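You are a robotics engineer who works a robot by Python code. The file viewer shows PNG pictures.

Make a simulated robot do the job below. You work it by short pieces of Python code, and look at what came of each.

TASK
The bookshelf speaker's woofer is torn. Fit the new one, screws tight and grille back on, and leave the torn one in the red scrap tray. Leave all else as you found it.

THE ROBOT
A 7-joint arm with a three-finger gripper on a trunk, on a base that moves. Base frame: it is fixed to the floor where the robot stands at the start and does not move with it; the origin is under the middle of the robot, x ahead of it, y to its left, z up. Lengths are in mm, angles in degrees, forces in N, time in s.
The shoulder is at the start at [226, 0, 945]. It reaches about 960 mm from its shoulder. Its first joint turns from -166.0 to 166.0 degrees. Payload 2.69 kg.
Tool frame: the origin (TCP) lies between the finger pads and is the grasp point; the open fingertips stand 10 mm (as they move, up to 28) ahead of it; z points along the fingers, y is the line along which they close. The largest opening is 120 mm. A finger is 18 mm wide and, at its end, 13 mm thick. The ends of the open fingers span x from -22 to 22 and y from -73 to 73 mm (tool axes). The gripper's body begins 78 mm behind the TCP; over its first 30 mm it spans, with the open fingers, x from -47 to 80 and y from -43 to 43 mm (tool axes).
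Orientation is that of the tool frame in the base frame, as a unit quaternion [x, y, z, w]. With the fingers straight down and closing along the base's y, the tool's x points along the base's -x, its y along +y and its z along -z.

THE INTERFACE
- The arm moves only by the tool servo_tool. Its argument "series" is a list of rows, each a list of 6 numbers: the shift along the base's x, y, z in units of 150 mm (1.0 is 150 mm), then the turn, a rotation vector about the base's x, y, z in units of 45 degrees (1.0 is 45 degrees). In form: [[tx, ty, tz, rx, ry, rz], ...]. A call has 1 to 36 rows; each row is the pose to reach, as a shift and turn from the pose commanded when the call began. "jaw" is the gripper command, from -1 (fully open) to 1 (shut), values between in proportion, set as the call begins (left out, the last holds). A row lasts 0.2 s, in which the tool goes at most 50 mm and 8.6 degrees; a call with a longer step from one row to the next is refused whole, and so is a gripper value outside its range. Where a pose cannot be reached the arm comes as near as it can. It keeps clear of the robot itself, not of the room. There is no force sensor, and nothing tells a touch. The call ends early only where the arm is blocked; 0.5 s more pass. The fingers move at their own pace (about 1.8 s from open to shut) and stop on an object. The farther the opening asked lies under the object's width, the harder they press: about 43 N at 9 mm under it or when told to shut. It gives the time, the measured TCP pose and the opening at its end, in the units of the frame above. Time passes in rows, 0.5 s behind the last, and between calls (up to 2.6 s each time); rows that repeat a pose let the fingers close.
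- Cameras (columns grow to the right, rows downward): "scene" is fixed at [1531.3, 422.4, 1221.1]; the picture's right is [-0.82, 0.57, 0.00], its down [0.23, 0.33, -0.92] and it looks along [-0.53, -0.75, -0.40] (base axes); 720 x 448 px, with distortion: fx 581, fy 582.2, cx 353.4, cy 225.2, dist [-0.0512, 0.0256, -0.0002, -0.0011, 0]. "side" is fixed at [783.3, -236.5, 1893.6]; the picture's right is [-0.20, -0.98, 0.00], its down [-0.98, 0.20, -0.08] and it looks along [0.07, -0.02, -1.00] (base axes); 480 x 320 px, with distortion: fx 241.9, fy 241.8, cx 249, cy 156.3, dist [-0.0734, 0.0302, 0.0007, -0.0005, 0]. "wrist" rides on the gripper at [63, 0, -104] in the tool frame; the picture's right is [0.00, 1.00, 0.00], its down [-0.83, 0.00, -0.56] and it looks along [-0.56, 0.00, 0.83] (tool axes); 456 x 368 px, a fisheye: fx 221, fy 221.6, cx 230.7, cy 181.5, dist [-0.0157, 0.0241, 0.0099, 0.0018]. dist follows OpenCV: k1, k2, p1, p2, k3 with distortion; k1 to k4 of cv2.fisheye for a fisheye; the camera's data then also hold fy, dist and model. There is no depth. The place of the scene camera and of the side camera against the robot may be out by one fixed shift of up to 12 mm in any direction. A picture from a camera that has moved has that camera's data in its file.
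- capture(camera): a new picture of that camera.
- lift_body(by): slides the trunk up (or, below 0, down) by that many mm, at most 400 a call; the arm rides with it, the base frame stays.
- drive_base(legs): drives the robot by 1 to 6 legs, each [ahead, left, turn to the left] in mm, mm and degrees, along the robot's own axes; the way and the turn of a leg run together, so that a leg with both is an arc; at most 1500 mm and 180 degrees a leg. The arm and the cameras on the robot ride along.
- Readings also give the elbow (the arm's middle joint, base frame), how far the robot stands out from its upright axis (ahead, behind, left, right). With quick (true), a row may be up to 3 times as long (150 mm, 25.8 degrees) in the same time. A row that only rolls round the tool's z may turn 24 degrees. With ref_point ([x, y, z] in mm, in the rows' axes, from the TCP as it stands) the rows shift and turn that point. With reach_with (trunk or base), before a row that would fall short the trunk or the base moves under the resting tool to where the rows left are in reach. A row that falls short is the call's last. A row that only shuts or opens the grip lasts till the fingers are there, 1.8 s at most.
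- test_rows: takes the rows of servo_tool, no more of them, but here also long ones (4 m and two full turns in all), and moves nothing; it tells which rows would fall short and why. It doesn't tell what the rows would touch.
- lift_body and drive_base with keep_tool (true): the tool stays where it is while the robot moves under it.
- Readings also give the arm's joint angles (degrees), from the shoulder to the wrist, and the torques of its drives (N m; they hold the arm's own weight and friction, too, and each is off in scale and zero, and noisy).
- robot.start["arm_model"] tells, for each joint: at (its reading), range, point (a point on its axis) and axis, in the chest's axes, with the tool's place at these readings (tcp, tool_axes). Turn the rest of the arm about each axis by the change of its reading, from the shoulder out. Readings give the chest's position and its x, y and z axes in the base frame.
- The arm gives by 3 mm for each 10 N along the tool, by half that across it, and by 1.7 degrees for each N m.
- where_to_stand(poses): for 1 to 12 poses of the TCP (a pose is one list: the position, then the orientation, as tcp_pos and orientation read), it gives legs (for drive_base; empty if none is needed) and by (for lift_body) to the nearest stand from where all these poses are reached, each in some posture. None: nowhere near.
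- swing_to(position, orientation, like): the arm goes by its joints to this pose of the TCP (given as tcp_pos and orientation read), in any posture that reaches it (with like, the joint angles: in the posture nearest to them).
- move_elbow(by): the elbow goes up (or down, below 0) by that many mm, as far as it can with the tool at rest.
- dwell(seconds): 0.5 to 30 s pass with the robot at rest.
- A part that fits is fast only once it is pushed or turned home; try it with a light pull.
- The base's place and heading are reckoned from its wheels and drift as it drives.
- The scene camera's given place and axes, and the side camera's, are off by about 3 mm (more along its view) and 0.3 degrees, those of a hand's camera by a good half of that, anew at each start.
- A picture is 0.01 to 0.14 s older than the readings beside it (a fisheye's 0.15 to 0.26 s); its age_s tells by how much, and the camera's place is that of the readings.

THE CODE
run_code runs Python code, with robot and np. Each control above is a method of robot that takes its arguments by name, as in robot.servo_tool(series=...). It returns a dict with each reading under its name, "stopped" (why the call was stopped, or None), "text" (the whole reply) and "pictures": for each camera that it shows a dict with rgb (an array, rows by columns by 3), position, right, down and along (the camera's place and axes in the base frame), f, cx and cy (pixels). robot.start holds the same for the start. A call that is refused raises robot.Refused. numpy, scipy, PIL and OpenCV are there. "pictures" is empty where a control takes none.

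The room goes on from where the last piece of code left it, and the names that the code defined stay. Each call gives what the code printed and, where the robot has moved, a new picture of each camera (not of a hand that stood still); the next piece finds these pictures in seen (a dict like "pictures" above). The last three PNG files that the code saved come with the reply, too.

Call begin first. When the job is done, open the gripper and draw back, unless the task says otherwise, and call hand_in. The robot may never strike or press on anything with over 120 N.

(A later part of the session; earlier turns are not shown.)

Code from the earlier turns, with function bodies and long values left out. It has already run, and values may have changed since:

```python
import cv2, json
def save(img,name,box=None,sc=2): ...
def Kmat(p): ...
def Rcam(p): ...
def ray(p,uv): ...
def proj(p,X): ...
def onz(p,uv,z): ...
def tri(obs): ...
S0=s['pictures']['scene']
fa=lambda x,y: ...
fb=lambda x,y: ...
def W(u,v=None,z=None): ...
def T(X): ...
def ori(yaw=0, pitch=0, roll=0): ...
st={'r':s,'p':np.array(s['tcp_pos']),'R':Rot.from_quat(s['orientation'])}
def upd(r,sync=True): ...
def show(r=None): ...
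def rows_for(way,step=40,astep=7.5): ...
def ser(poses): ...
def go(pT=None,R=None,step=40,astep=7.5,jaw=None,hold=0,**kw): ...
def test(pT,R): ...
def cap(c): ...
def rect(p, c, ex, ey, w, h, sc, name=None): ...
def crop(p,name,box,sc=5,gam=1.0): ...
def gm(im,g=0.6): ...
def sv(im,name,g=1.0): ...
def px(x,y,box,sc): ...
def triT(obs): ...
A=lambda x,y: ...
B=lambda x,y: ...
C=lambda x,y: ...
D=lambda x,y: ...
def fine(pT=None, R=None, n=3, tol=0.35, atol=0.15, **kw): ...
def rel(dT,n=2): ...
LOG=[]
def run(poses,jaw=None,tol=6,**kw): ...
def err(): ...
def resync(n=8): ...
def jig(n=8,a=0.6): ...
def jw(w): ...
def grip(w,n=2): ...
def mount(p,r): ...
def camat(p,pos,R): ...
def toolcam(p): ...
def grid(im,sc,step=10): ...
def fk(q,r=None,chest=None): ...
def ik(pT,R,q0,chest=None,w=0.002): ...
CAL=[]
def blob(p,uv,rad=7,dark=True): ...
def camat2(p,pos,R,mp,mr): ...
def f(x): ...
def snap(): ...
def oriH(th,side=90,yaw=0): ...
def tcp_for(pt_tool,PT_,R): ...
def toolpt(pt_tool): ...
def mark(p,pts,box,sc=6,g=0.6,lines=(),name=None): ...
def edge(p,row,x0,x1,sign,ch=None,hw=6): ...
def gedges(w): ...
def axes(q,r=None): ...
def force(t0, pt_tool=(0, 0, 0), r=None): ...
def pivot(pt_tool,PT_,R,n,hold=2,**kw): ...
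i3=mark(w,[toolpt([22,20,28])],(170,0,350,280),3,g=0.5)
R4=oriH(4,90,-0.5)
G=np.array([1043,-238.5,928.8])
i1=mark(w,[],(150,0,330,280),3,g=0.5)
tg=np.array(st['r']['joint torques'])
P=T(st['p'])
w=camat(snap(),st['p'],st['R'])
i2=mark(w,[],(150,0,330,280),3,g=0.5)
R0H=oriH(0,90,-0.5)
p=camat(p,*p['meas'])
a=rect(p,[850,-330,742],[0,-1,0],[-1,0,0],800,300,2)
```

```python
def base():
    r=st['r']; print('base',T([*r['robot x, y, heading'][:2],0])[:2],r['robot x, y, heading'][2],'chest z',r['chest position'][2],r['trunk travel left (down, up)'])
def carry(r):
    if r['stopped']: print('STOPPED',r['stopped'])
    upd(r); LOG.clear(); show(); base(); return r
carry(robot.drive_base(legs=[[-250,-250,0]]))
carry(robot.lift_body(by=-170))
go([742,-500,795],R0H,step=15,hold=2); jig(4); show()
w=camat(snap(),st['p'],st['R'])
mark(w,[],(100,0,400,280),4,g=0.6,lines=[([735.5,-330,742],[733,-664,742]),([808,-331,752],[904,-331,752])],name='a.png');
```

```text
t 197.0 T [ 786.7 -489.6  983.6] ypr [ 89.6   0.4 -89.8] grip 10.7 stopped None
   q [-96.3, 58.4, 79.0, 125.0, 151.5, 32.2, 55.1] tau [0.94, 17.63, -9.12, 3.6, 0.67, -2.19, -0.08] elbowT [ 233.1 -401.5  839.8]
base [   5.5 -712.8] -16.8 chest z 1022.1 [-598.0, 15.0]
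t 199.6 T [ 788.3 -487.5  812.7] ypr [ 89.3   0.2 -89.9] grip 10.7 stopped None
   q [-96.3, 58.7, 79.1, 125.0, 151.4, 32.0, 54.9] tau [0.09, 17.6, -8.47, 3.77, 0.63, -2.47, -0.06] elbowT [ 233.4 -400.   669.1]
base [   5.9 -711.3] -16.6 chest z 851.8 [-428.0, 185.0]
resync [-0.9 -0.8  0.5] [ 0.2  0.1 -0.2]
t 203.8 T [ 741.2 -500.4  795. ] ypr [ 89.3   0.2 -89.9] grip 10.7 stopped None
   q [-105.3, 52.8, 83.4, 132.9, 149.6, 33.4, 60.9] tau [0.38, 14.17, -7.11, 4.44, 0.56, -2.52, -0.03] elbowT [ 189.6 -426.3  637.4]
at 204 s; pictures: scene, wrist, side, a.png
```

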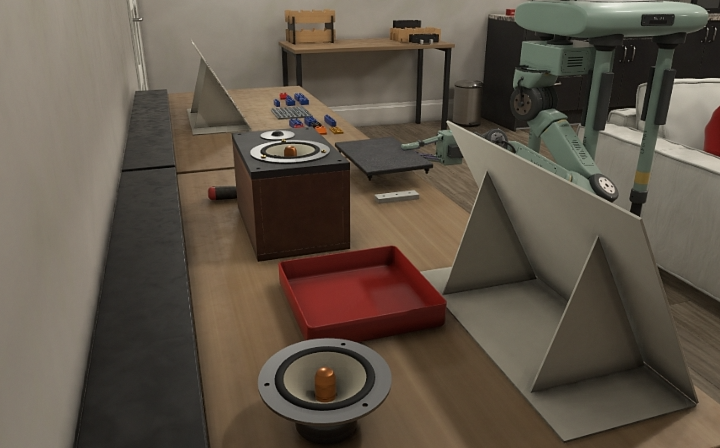

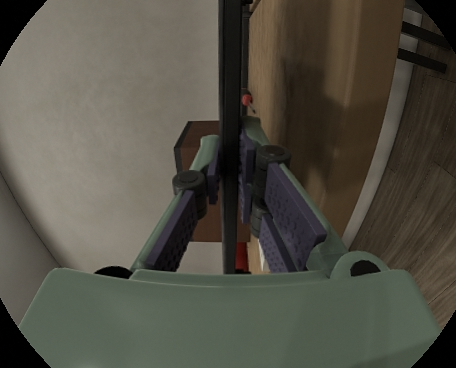

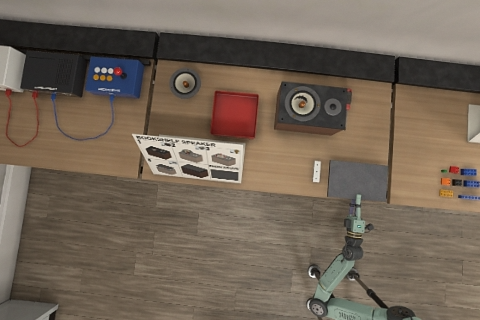

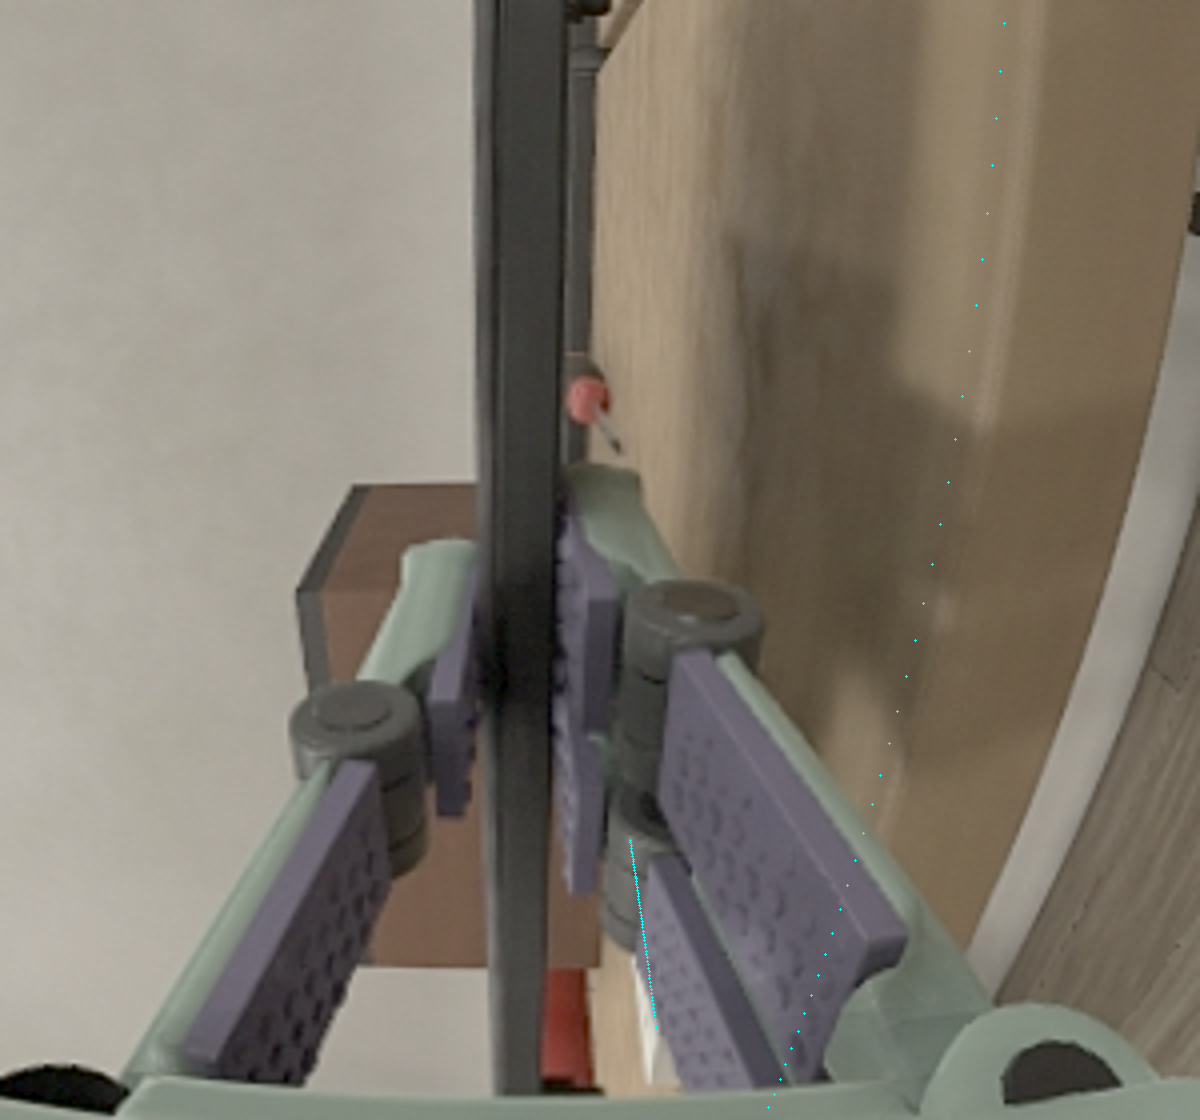

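```python
go([738,-500,775],R0H,step=6,hold=2); go([738,-500,773],R0H,hold=2); tg=np.array(st['r']['joint torques'])
for z in np.arange(771,758,-1.5):
    go([738,-500,z],R0H,hold=3); F=force(tg,[0,0,100]); print(z,err(),F,np.round(np.array(st['r']['joint torques'])-tg,2)[4:])
    if F[2]<-2.0: break
w=camat(snap(),st['p'],st['R'])
mark(w,[],(100,0,400,280),4,g=0.6,lines=[([735.5,-330,742],[733,-664,742])],name='a.png');
crop(cap('scene'),'b.png',(320,130,460,210),7,0.6);
```

```text
771.0 (array([ 0.1, -1.1, -0.8]), array([-0.1, -0. ,  0.3])) [-1.4  0.   0. ] [ 0. -0.  0.]
769.5 (array([ 0.3, -1.3,  0.9]), array([-0.1, -0. ,  0.3])) [-0.7  0.1  0.1] [ 0.1 -0.   0.1]
768.0 (array([-0.4,  1.1, -1.4]), array([-0.1, -0. ,  0.3])) [-0.9 -0.1  0.2] [ 0.  -0.1  0. ]
766.5 (array([ 0.9, -0.6,  0. ]), array([-0.1, -0. ,  0.3])) [-0.8 -0.1  0.3] [ 0.  -0.1  0. ]
765.0 (array([ 2.4, -0. , -0.7]), array([-0.1, -0.1,  0.3])) [ 0.1 -0.1 -0. ] [ 0. -0.  0.]
763.5 (array([ 0.2, -0.1, -0.6]), array([ 0. , -0.6,  0.4])) [-2.6  0.  -2.9] [-0.1  0.9  0. ]
at 211 s; pictures: scene, wrist, side, a.png, b.png
```

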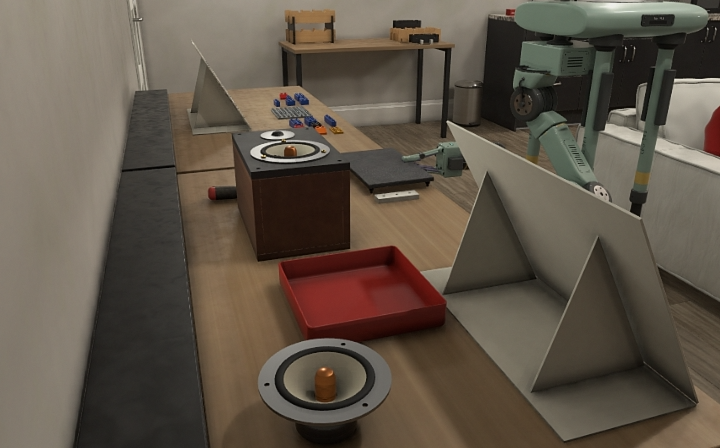

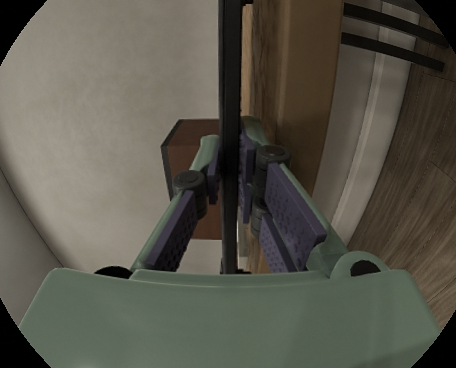

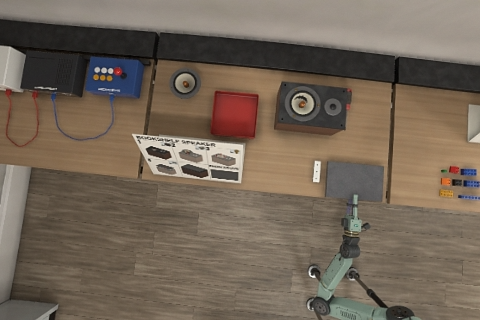

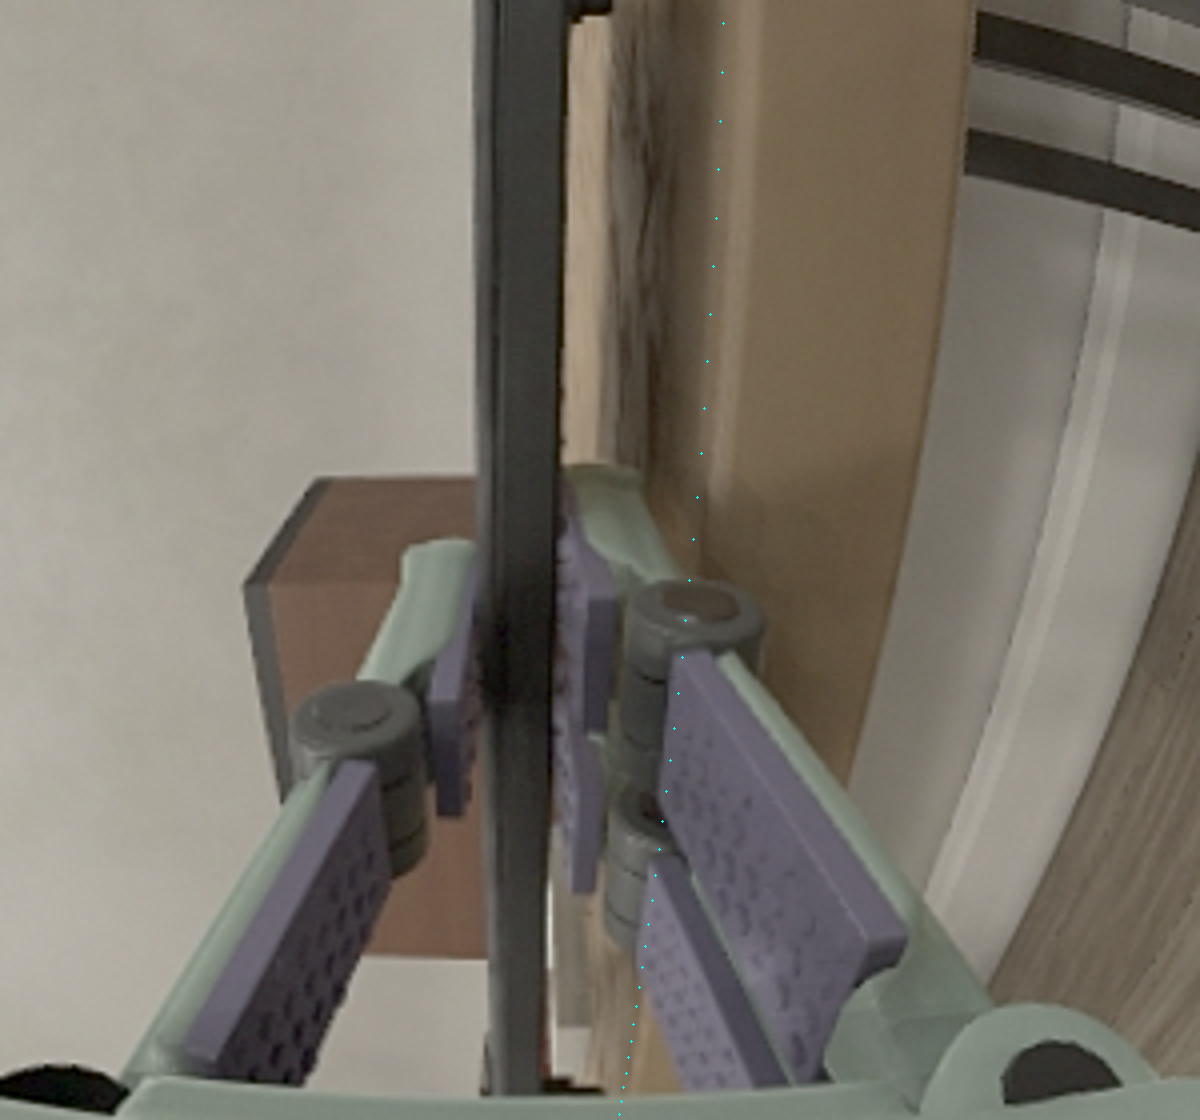

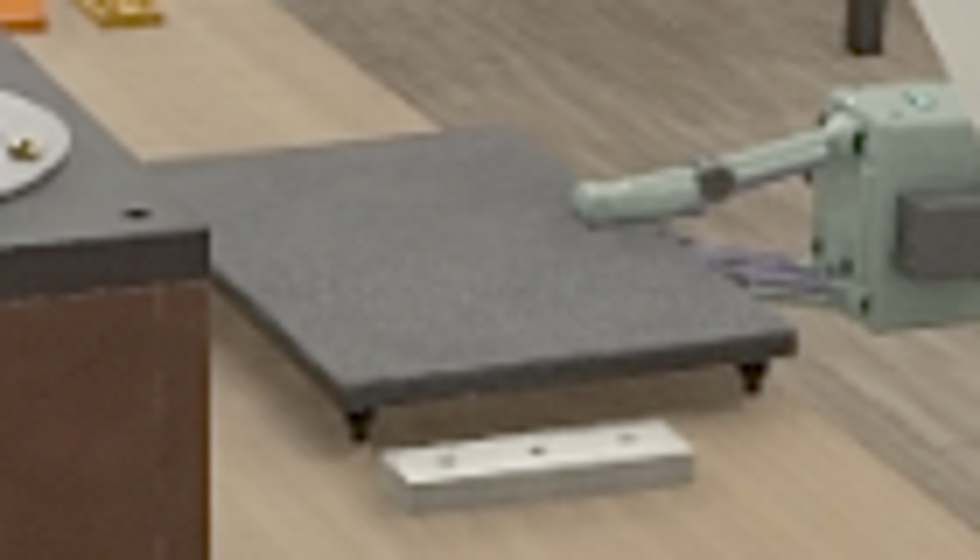

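```python
go([738,-500,763.7],R0H,hold=4,jaw=jw(15)); print(st['r']['grip_width'],err(),force(tg,[0,0,20]))
w=camat(snap(),st['p'],st['R']); i1=mark(w,[],(180,0,300,280),4,g=0.6)
go([738,-500,765.7],R0H,hold=4,jaw=jw(19.5)); print(st['r']['grip_width'],err(),force(tg,[0,0,20]))
w=camat(snap(),st['p'],st['R']); i2=mark(w,[],(180,0,300,280),4,g=0.6)
sv(np.hstack([i1,i2]),'a.png')
crop(cap('scene'),'b.png',(320,130,460,210),7,0.6);
```

```text
14.5 (array([ 0.1, -0.8,  1.9]), array([-0.1, -0.2,  0.3])) [-5.2  0.1 -6. ]
19.6 (array([-0.8, -0.9,  0. ]), array([-0.1, -0.2,  0.3])) [-3.1  1.5 -6.3]
at 214 s; pictures: scene, wrist, side, a.png, b.png
```

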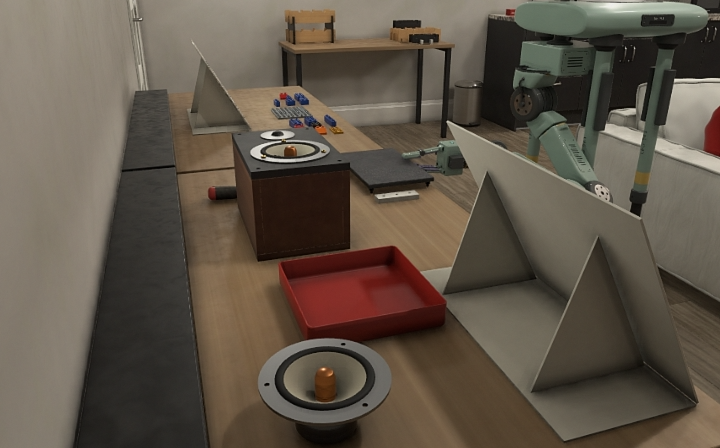

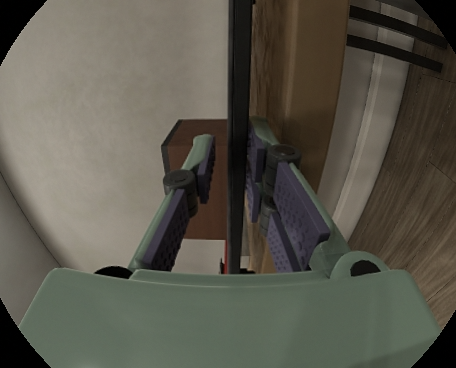

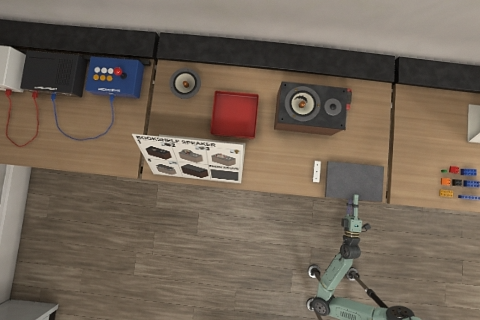

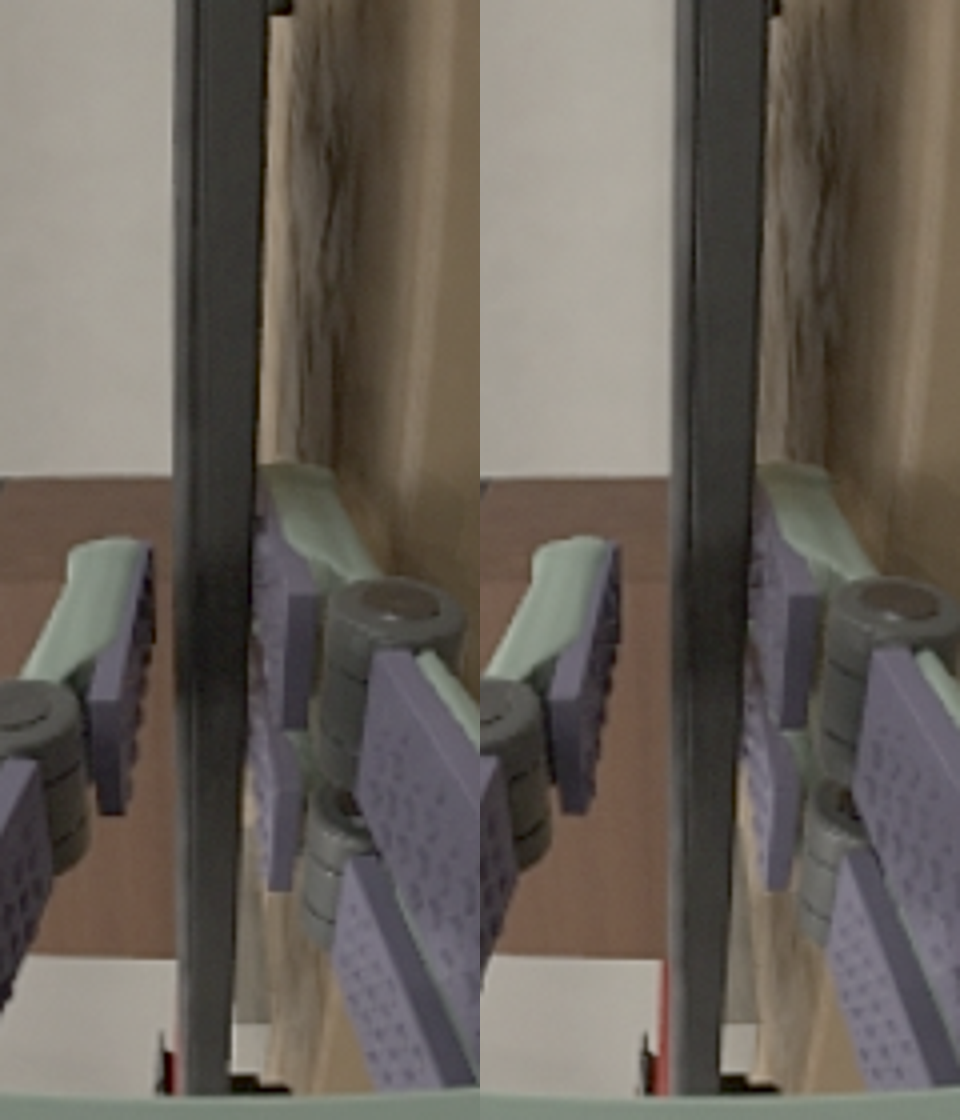

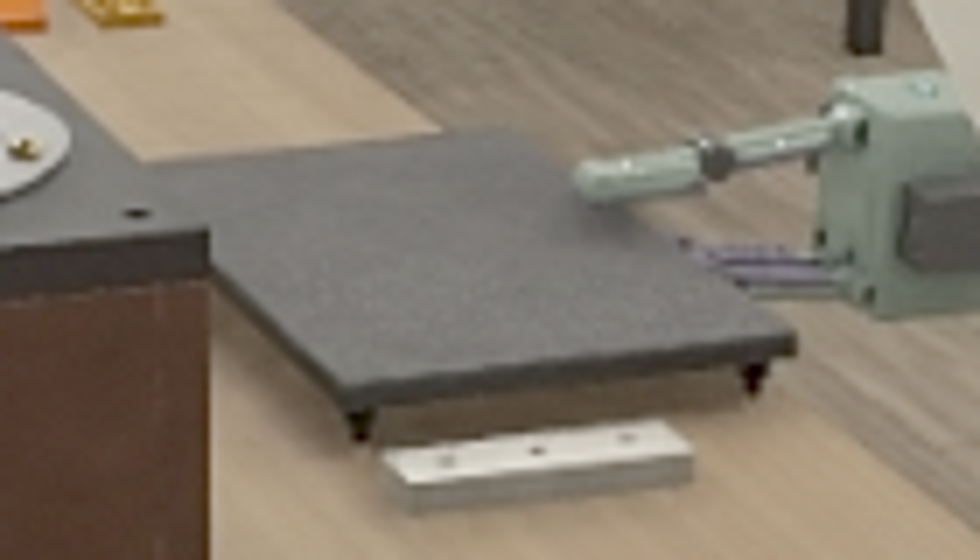

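```python
sA=cap('scene')
go([733,-500,766.2],R0H,step=2,hold=3); print(err(),force(tg,[0,0,20]))
sB=cap('scene')
w=camat(snap(),st['p'],st['R']); mark(w,[],(180,0,300,280),4,g=0.6,name='a.png')
def shift(a,b,box):
    A=a['rgb'][box[1]:box[3],box[0]:box[2]].mean(2).astype(np.float32);B=b['rgb'][box[1]:box[3],box[0]:box[2]].mean(2).astype(np.float32)
    M=np.eye(2,3,dtype=np.float32); cc,M=cv2.findTransformECC(A,B,M,cv2.MOTION_TRANSLATION,(3,100,1e-5),None,1); return np.round(M[:,2],2).tolist(),round(cc,3)
print(shift(sA,sB,(358,172,440,192)))
```

```text
(array([ 0.9,  0.6, -0.5]), array([-0.2, -0.1,  0.4])) [-3.2  0.  -1.8]
([1.0299999713897705, 0.019999999552965164], 0.989)
at 215 s; pictures: scene, wrist, side, a.png
```

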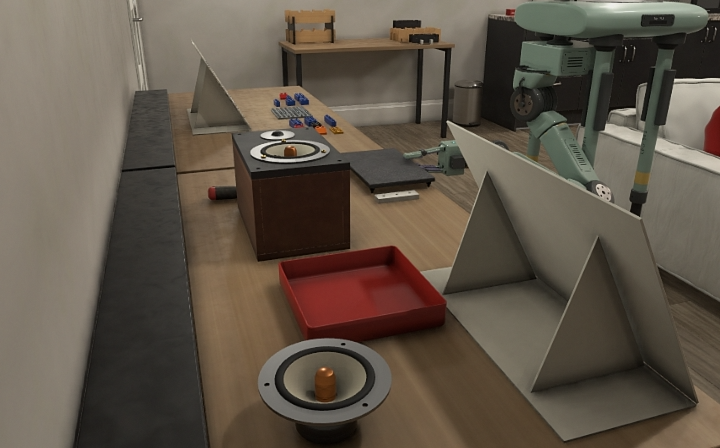

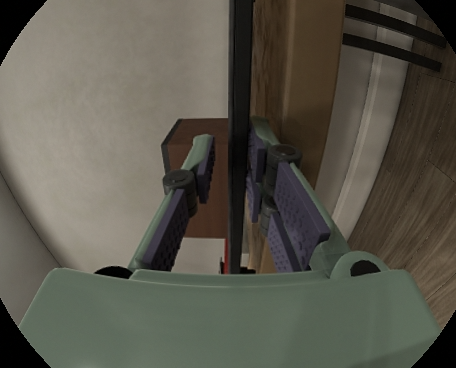

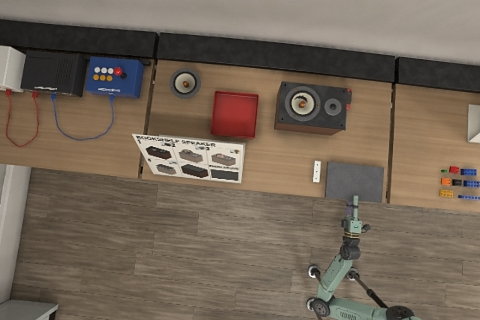

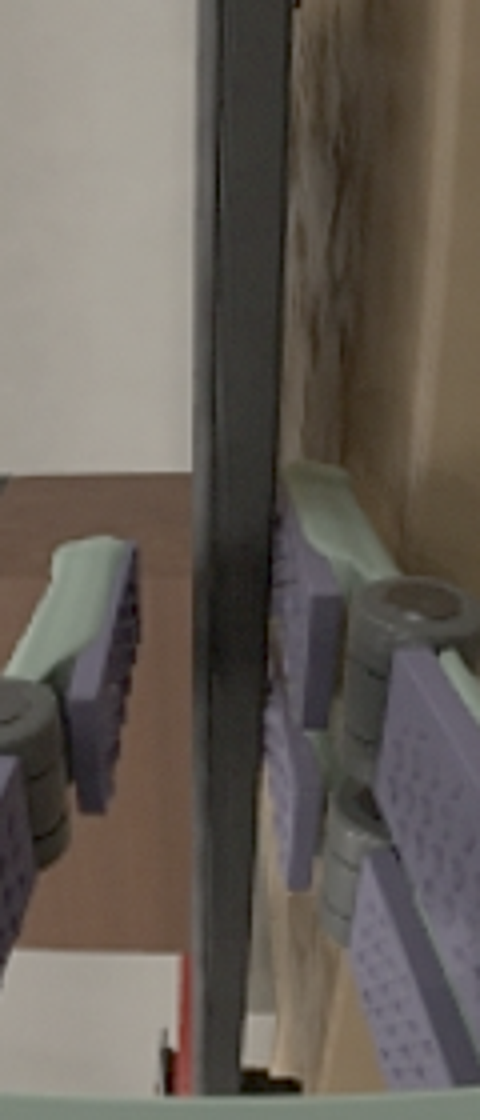

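```python
go([733,-500,764.6],R0H,step=2,hold=3); print(err(),force(tg,[0,0,20]))
sA=cap('scene')
go([729,-500,764.6],R0H,step=2,hold=3); print(err(),force(tg,[0,0,20]))
sB=cap('scene')
print(shift(sA,sB,(352,165,385,192)),shift(sA,sB,(415,176,436,190)))
w=camat(snap(),st['p'],st['R']); mark(w,[],(180,0,300,280),4,g=0.6,name='a.png');
```

```text
(array([0.8, 0.6, 0.7]), array([-0.1, -0.2,  0.3])) [-4.6 -0.1 -7.1]
(array([1.6, 0.7, 0.7]), array([-0.2, -0.3,  0.5])) [-3.5 -0.4 -4.8]
([0.17000000178813934, -0.05999999865889549], 0.99) ([0.25, 0.019999999552965164], 0.983)
at 217 s; pictures: scene, wrist, side, a.png
```

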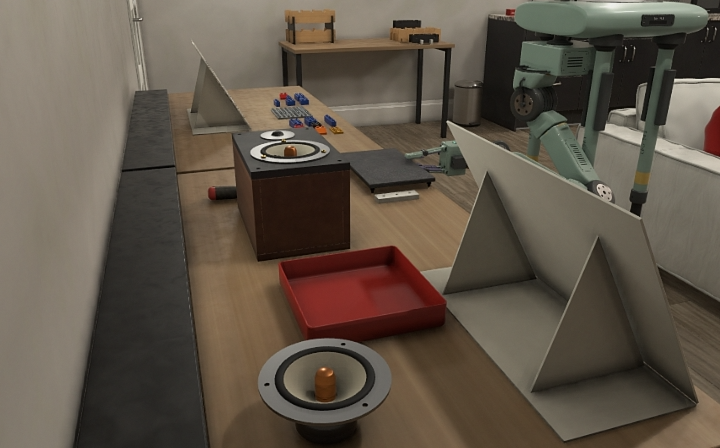

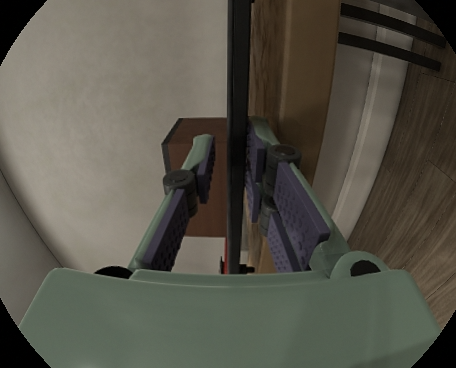

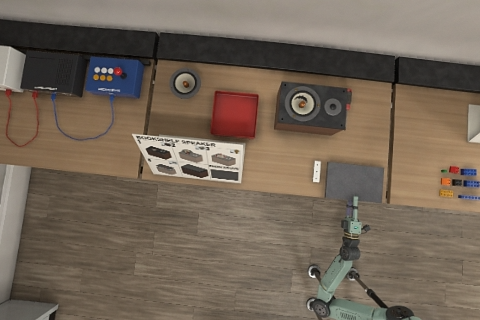

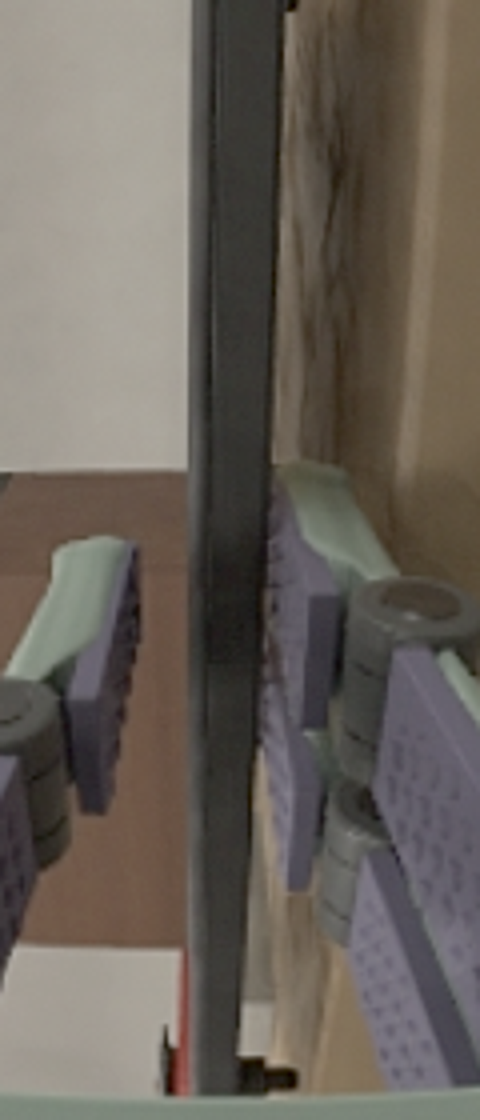

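```python
sA=cap('scene')
for u in (724,718,711,702):
    go([u,-500,764.6],R0H,step=3,hold=2); sB=cap('scene'); sh=shift(sA,sB,(352,165,385,192)); print(u,err(),force(tg,[0,0,20]),sh)
    if abs(sh[0][0])>1.2: break
else:
    go([670,-500,765],R0H,step=10,hold=2); wGpark=camat(snap(),st['p'],st['R'])
crop(cap('scene'),'b.png',(320,130,460,210),7,0.6);
```

```text
724 (array([-0.2, -1.1, -0.7]), array([-0.2, -0. ,  0.3])) [ 0.5 -0.2 -1.4] ([0.019999999552965164, 0.009999999776482582], 0.999)
718 (array([ 0.4, -0.5, -1.5]), array([-0.2, -0. ,  0.3])) [-0.9 -0.5 -1.6] ([0.009999999776482582, 0.0], 0.999)
711 (array([-0.2, -0.5, -0.5]), array([-0.2, -0. ,  0.3])) [-1.8 -0.8 -1.4] ([0.029999999329447746, 0.0], 0.999)
702 (array([ 0.8,  0.9, -2.2]), array([-0.2, -0. ,  0.3])) [ 0.7 -0.4 -1.5] ([0.019999999552965164, 0.019999999552965164], 0.999)
at 223 s; pictures: scene, wrist, side, b.png
```

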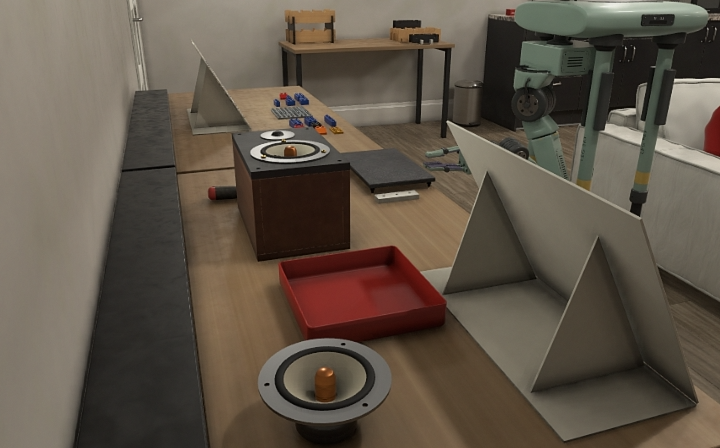

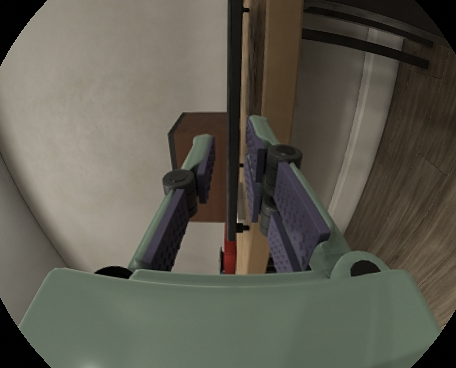

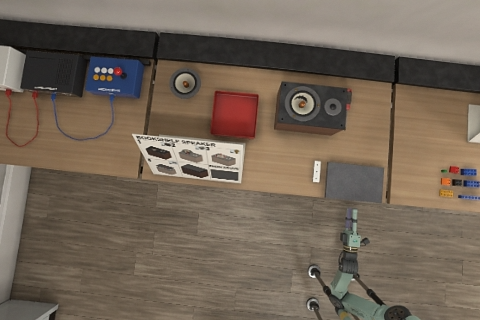

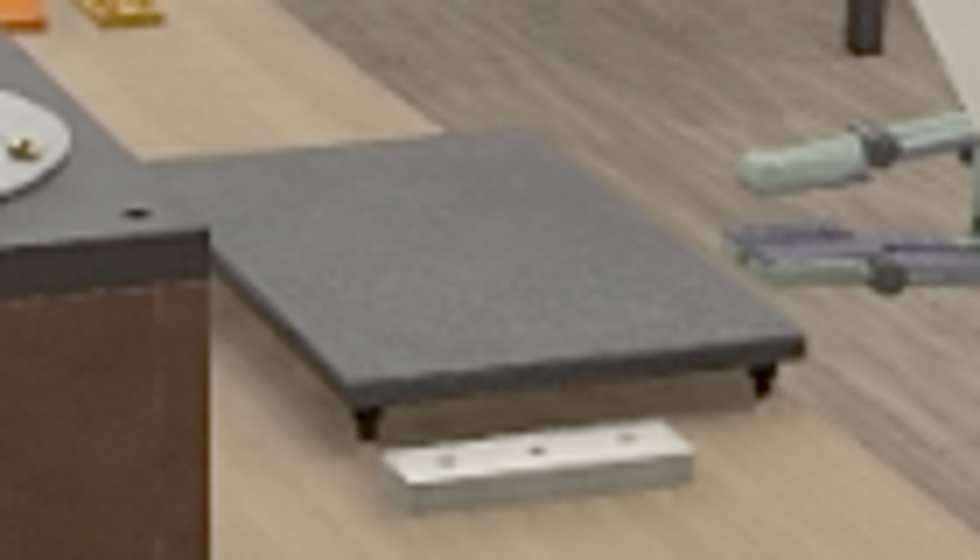

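```python
carry(robot.lift_body(by=180))
go([680,-500,1020],oriH(45),jaw=-1); go([600,-560,1020],ori(90,0)); go([600,-560,1020],ori(0,0)); show()
r=robot.move_elbow(by=150); st['r']=r; show()
carry(robot.drive_base(legs=[[250,330,0]]))
```

```text
t 226.2 T [ 669.9 -499.4  943.1] ypr [ 89.9  -0.3 -90.1] grip 19.6 stopped None
   q [-125.9, 24.2, 87.3, 141.1, 128.3, 47.1, 100.3] tau [0.96, 6.65, -2.31, 6.7, -0.23, -2.27, -0.13] elbowT [ 175.2 -572.7  704.3]
base [   5.9 -711.3] -16.6 chest z 1031.1 [-608.0, 5.0]
t 232.6 T [ 600.8 -561.8 1020.9] ypr [-0.4 -0.2 -0. ] grip 119.9 stopped None
   q [-82.4, 106.4, 65.0, 112.5, 64.2, 105.5, 143.2] tau [0.91, 19.25, -7.69, -4.09, 0.05, 0.26, -0.06] elbowT [ 308.1 -379.  1144.9]
t 233.4 T [ 600.8 -561.5 1020.6] ypr [-0.1 -0.3 -0.1] grip 119.9 stopped None
   q [-85.1, 112.2, 68.6, 112.7, 60.7, 99.7, 146.0] tau [0.08, 18.18, -7.59, -4.68, 0.0, 0.12, -0.11] elbowT [ 291.4 -386.3 1177.8]
t 236.7 T [ 854.7 -221.2 1021.1] ypr [-0.  -0.2 -0.1] grip 119.9 stopped None
   q [-85.1, 112.1, 68.5, 112.7, 60.7, 99.7, 146.0] tau [0.37, 19.39, -7.11, -4.45, 0.02, 0.12, -0.08] elbowT [ 546.5  -50.9 1179.5]
base [ 262.7 -371.7] -16.6 chest z 1031.1 [-609.0, 5.0]
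at 237 s; pictures: scene, wrist, side
```

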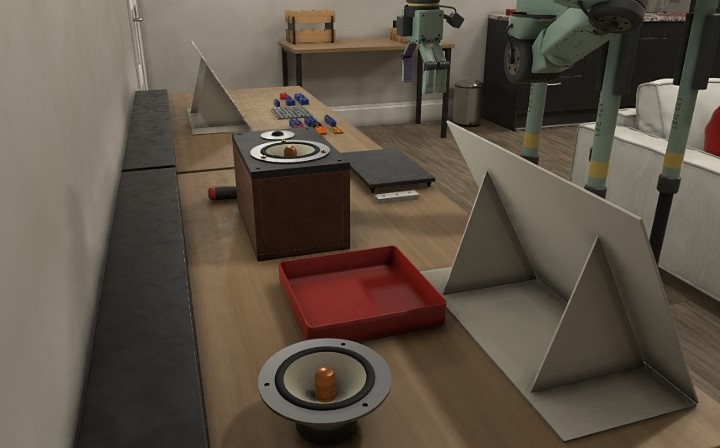

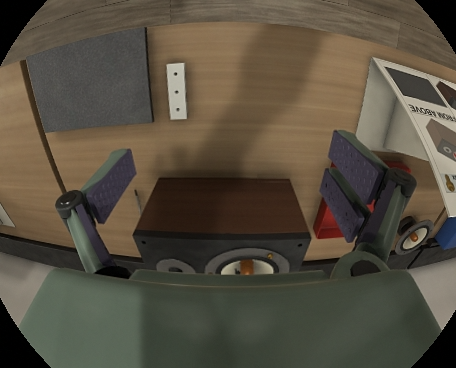

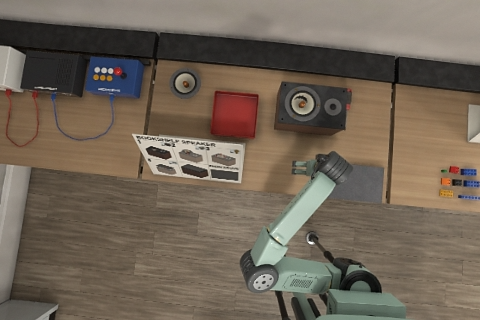

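```python
carry(robot.drive_base(legs=[[130,0,0]]))
go([1127,-190,990],ori(0,0)); 
WV=[]
for P,yaw in [([1135,-190,960],0),([1127,-190,960],90),([1120,-190,960],180)]:
    go(P,ori(yaw,0),hold=2); jig(4); WV.append(camat(snap(),st['p'],st['R'])); show()
sv(grid(rect(WV[0],[1127,-238,909],[0,-1,0],[-1,0,0],320,200,5),5,50),'a.png',0.7)
sv(np.hstack([rect(p,[1127,-190,912],[0,-1,0],[-1,0,0],150,150,6) for p in WV[1:]]),'b.png',0.8)
```

```text
t 238.2 T [ 986.5 -217.3 1019.9] ypr [ 0.2 -0.2 -0.1] grip 119.9 stopped None
   q [-85.1, 112.1, 68.5, 112.7, 60.7, 99.8, 146.0] tau [0.61, 18.12, -7.27, -4.76, -0.01, 0.09, -0.03] elbowT [ 678.   -47.1 1179.8]
base [ 392.2 -370.9] -16.7 chest z 1031.9 [-609.0, 5.0]
resync [-0.2  0.   1.7] [-0.1 -0.  -0. ]
t 243.2 T [1134.9 -190.2  962.1] ypr [-0.   0.  -0.1] grip 119.9 stopped None
   q [-64.6, 107.9, 84.1, 86.9, 72.3, 96.6, 156.1] tau [0.72, 25.65, -8.41, -3.21, 0.03, 0.15, -0.03] elbowT [ 796.9  -79.1 1146.4]
resync [-0.1  1.6  0.3] [0.1 0.1 0. ]
t 248.3 T [1126.9 -188.4  960.6] ypr [90.   0.1  0.1] grip 119.9 stopped None
   q [-66.1, 110.2, 86.1, 88.8, 69.9, 94.2, 66.4] tau [0.44, 25.28, -8.19, -3.48, -0.12, 0.14, -0.05] elbowT [ 785.1  -78.6 1159.8]
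resync [-0.3 -0.7 -0.9] [0.1 0.1 0.2]
t 253.3 T [1118.8 -192.1  957.7] ypr [-179.8    0.1   -0.1] grip 119.9 stopped None
   q [-67.3, 112.2, 88.0, 90.9, 67.7, 91.6, -23.8] tau [0.46, 24.2, -8.1, -3.59, -0.02, -0.1, -0.09] elbowT [ 778.   -76.  1172.1]
at 253 s; pictures: scene, wrist, side, a.png, b.png
```

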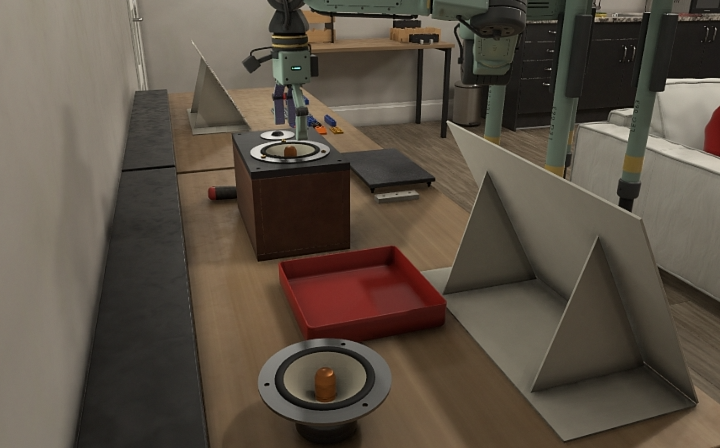

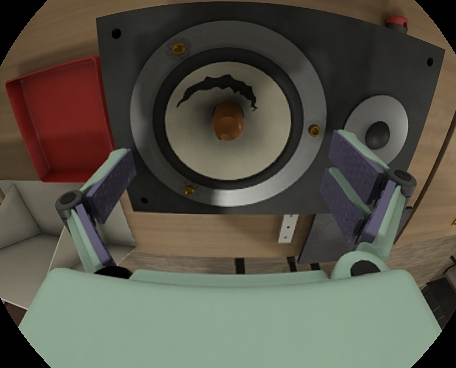

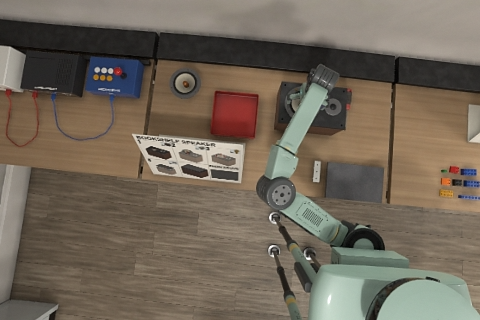

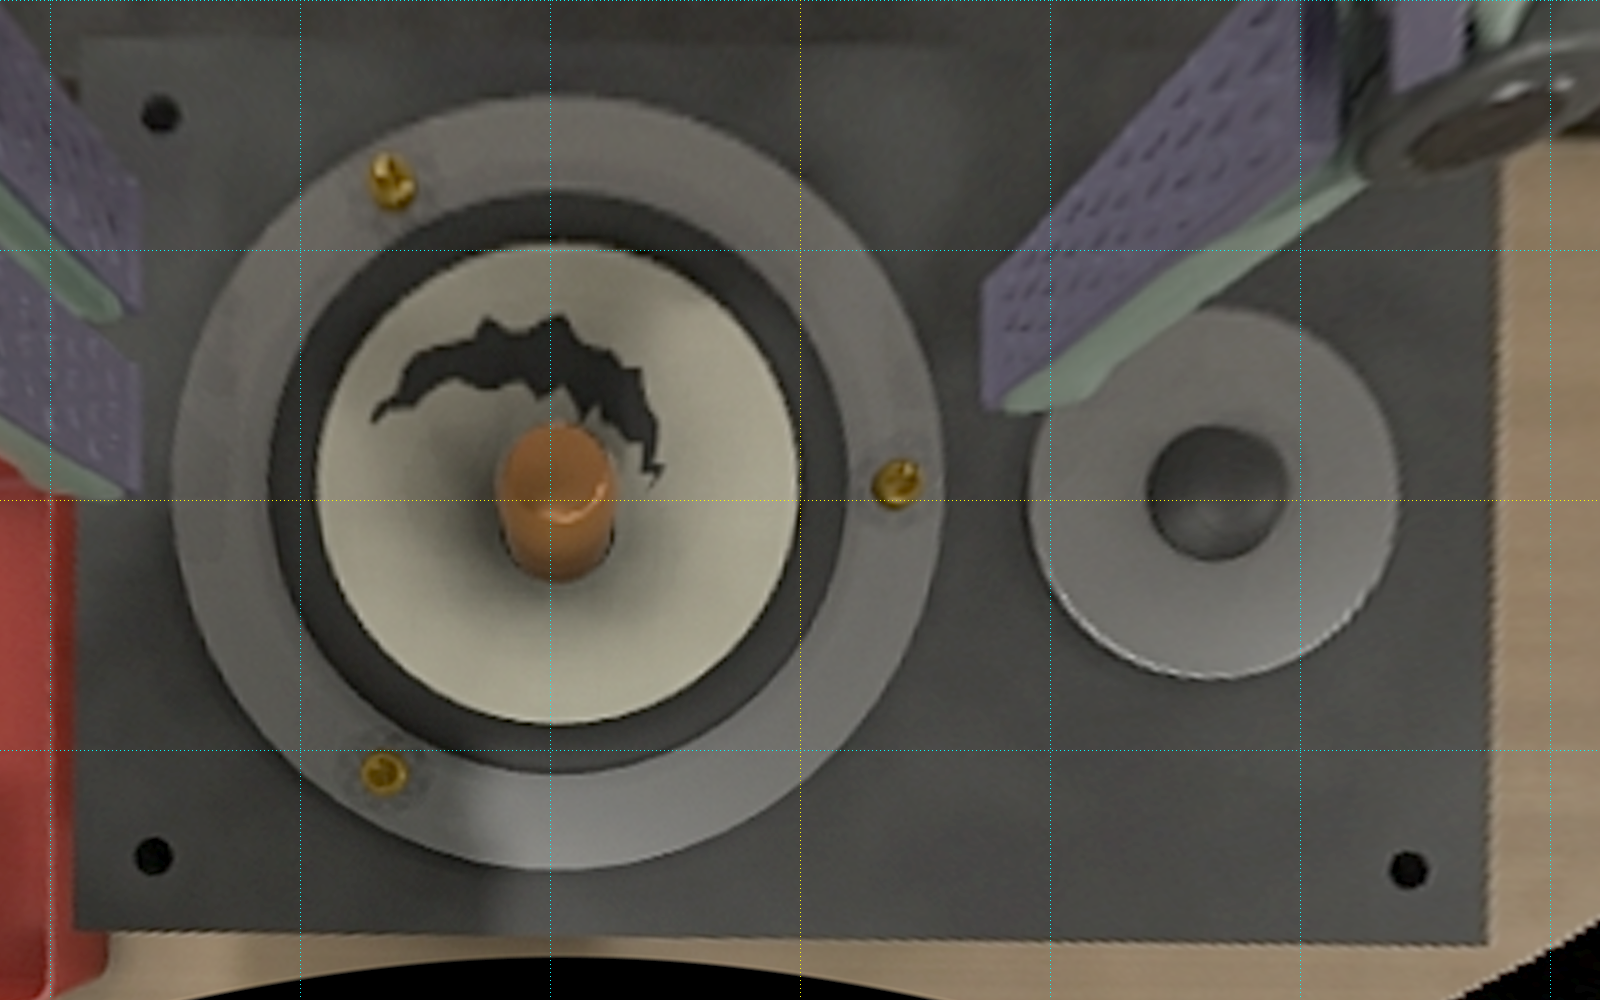

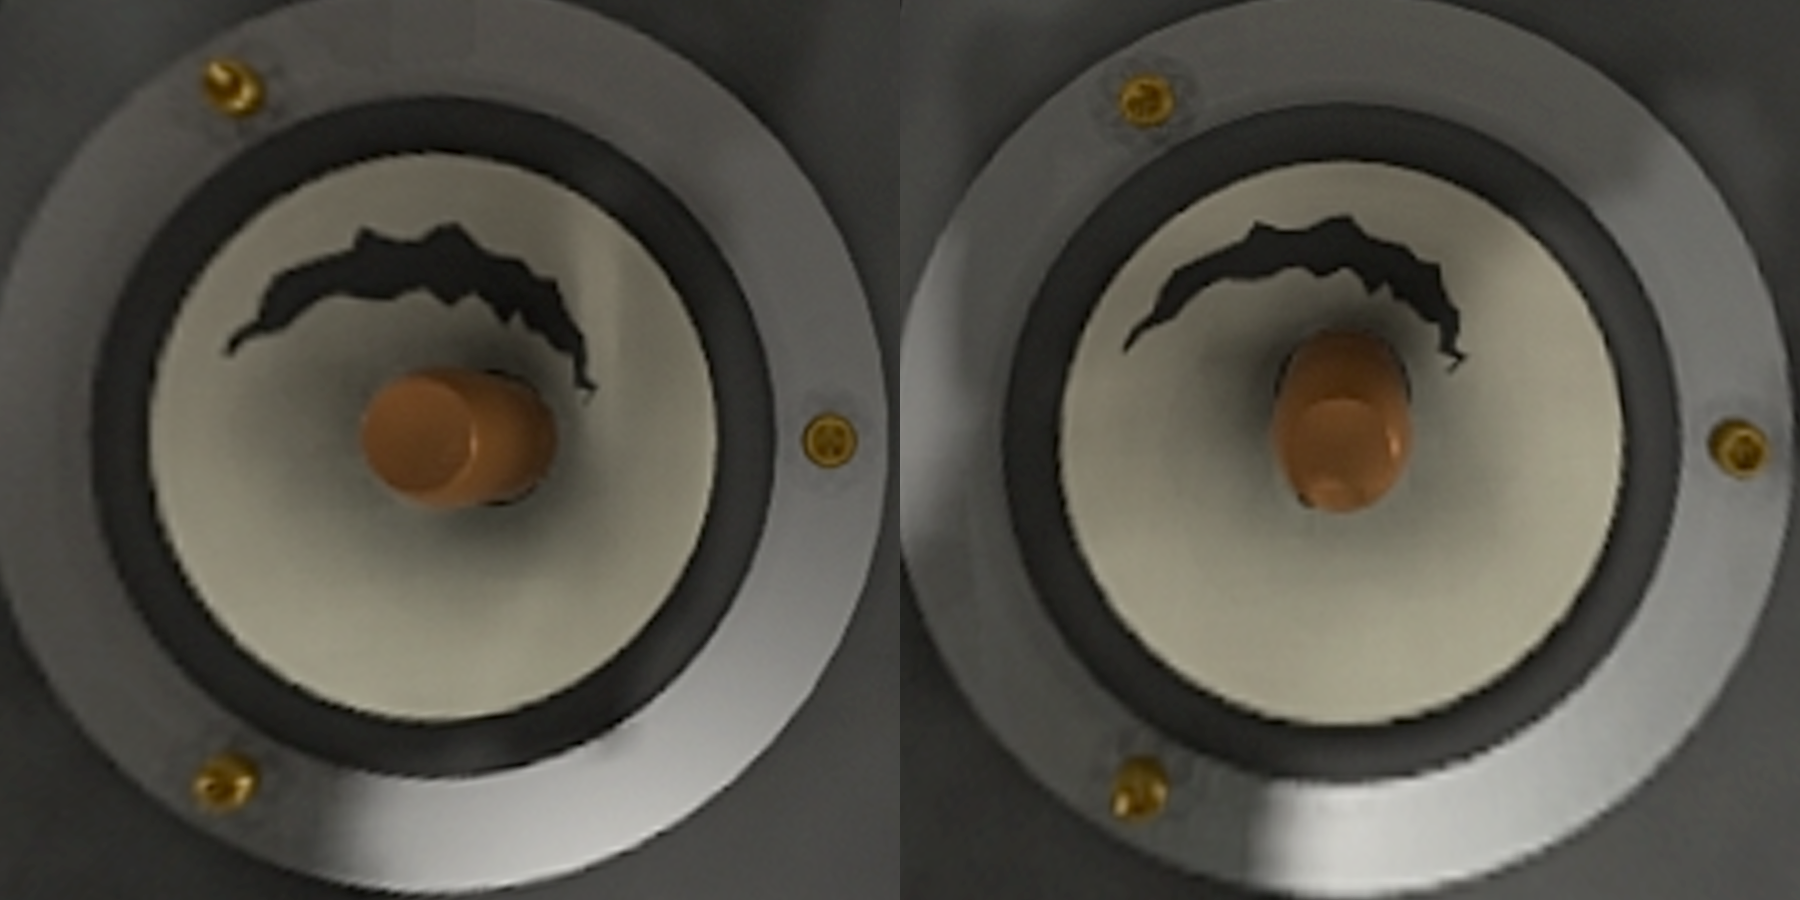

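```python
def brass(p,X,rad=9):
    uv=proj(p,W(X)); im=p['rgb'].astype(float); y=(im[...,0]+im[...,1])/2-im[...,2]; y=y/(im.sum(2)/3+25)
    u,v=uv
    for it in range(3):
        x0,y0=int(round(u)),int(round(v)); sub=y[y0-rad:y0+rad+1,x0-rad:x0+rad+1]; Y,X_=np.mgrid[y0-rad:y0+rad+1,x0-rad:x0+rad+1]
        w=np.clip((sub-0.2)/0.25,0,1)*(np.hypot(X_-u,Y-v)<=rad)
        if w.sum()<2: return None
        u,v=(w*X_).sum()/w.sum(),(w*Y).sum()/w.sum()
    return np.array([u,v])
def visible(p,X,m=8):
    u,v=proj(p,W(X)); 
    if not(m<u<456-m and m<v<262) or np.hypot(u-230,v-181)>245: return False
    return True
SC0=np.array([[1129.5,-256,915],[1186.5,-157,915],[1072,-156,915]])
SCR=[]
for X in SC0:
    x,e=triT([(p,brass(p,X)) for p in WV]); SCR.append(x); print(x,e)
SCR=np.array(SCR); print('centre',SCR.mean(0),np.linalg.norm(SCR-SCR.mean(0),axis=1))
H0=np.array([[1204,-110,909],[1056,-109,909],[1053,-359,909],[1201,-361,909]])
sv(np.hstack([mark(p,H0,(0,0,456,290),1.3,0.7) for p in WV]),'a.png')
for i,X in enumerate(H0):
    print(i,[T(onz(p,blob(p,proj(p,W(X)),7),909)).round(1).tolist() if visible(p,X) else None for p in WV])
```

```text
[1128.2 -253.9  915.2] [array([1.3, 0.5]), array([ 0.5, -0.9]), array([0.3, 0.4])]
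[1185.1 -157.3  916.5] [array([0.6, 0.5]), array([ 0.3, -0.5]), array([0.3, 0.1])]
[1072.8 -155.8  915.6] [array([0.8, 0.7]), array([ 0.3, -0.7]), array([0. , 0.2])]
centre [1128.7 -189.   915.7] [64.9 64.7 65. ]
0 [[1203.9, -110.2, 909.0], [1204.0, -108.1, 909.0], [1202.7, -109.9, 909.0]]
1 [[1055.7, -108.8, 909.0], [1055.8, -106.8, 909.0], [1055.4, -108.2, 909.0]]
2 [[1052.9, -359.7, 909.0], None, [1061.9, -342.6, 909.0]]
3 [[1200.6, -360.4, 909.0], None, [1200.9, -359.0, 909.0]]
at 253 s; pictures: a.png
```

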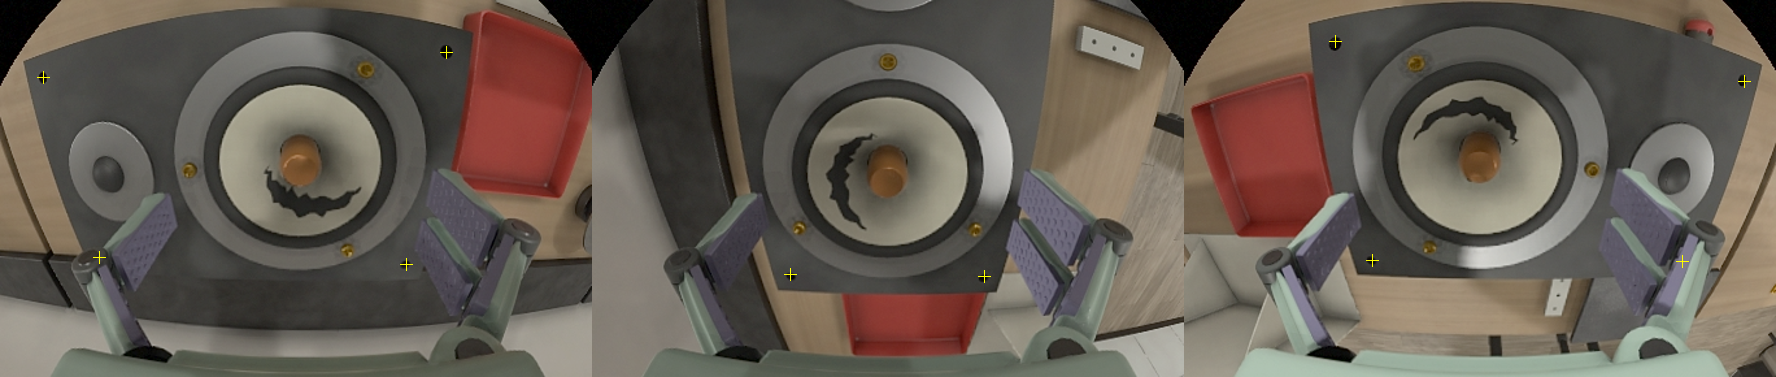

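```python
go([1150,-300,1000],ori(90,0)); go([1200,-445,990],ori(0,0),jaw=jw(62))
go([1200,-445,860],ori(0,0),hold=2); jig(4); show()
wS=camat(snap(),st['p'],st['R'])
go([1222,-445,830],ori(0,0),hold=2); jig(4)
wS2=camat(snap(),st['p'],st['R'])
sv(np.hstack([grid(rect(p,[1170,-445,757],[0,-1,0],[-1,0,0],160,240,5),5,20) for p in (wS,wS2)]),'a.png',0.6)
SCENE_DRV=cap('scene')
```

```text
resync [ 0.7  0.6 -0.3] [ 0.1  0.2 -0.1]
t 262.8 T [1200.7 -444.9  859.2] ypr [-0.1 -0.2  0.1] grip 62.5 stopped None
   q [-33.5, 96.5, 88.1, 82.0, 83.7, 93.0, 131.9] tau [0.62, 28.52, -8.88, -1.36, -0.02, 0.16, -0.09] elbowT [ 934.6 -201.6 1076.3]
resync [-1.5 -1.6  0.2] [ 0.1  0.2 -0.1]
at 266 s; pictures: scene, wrist, side, a.png
```

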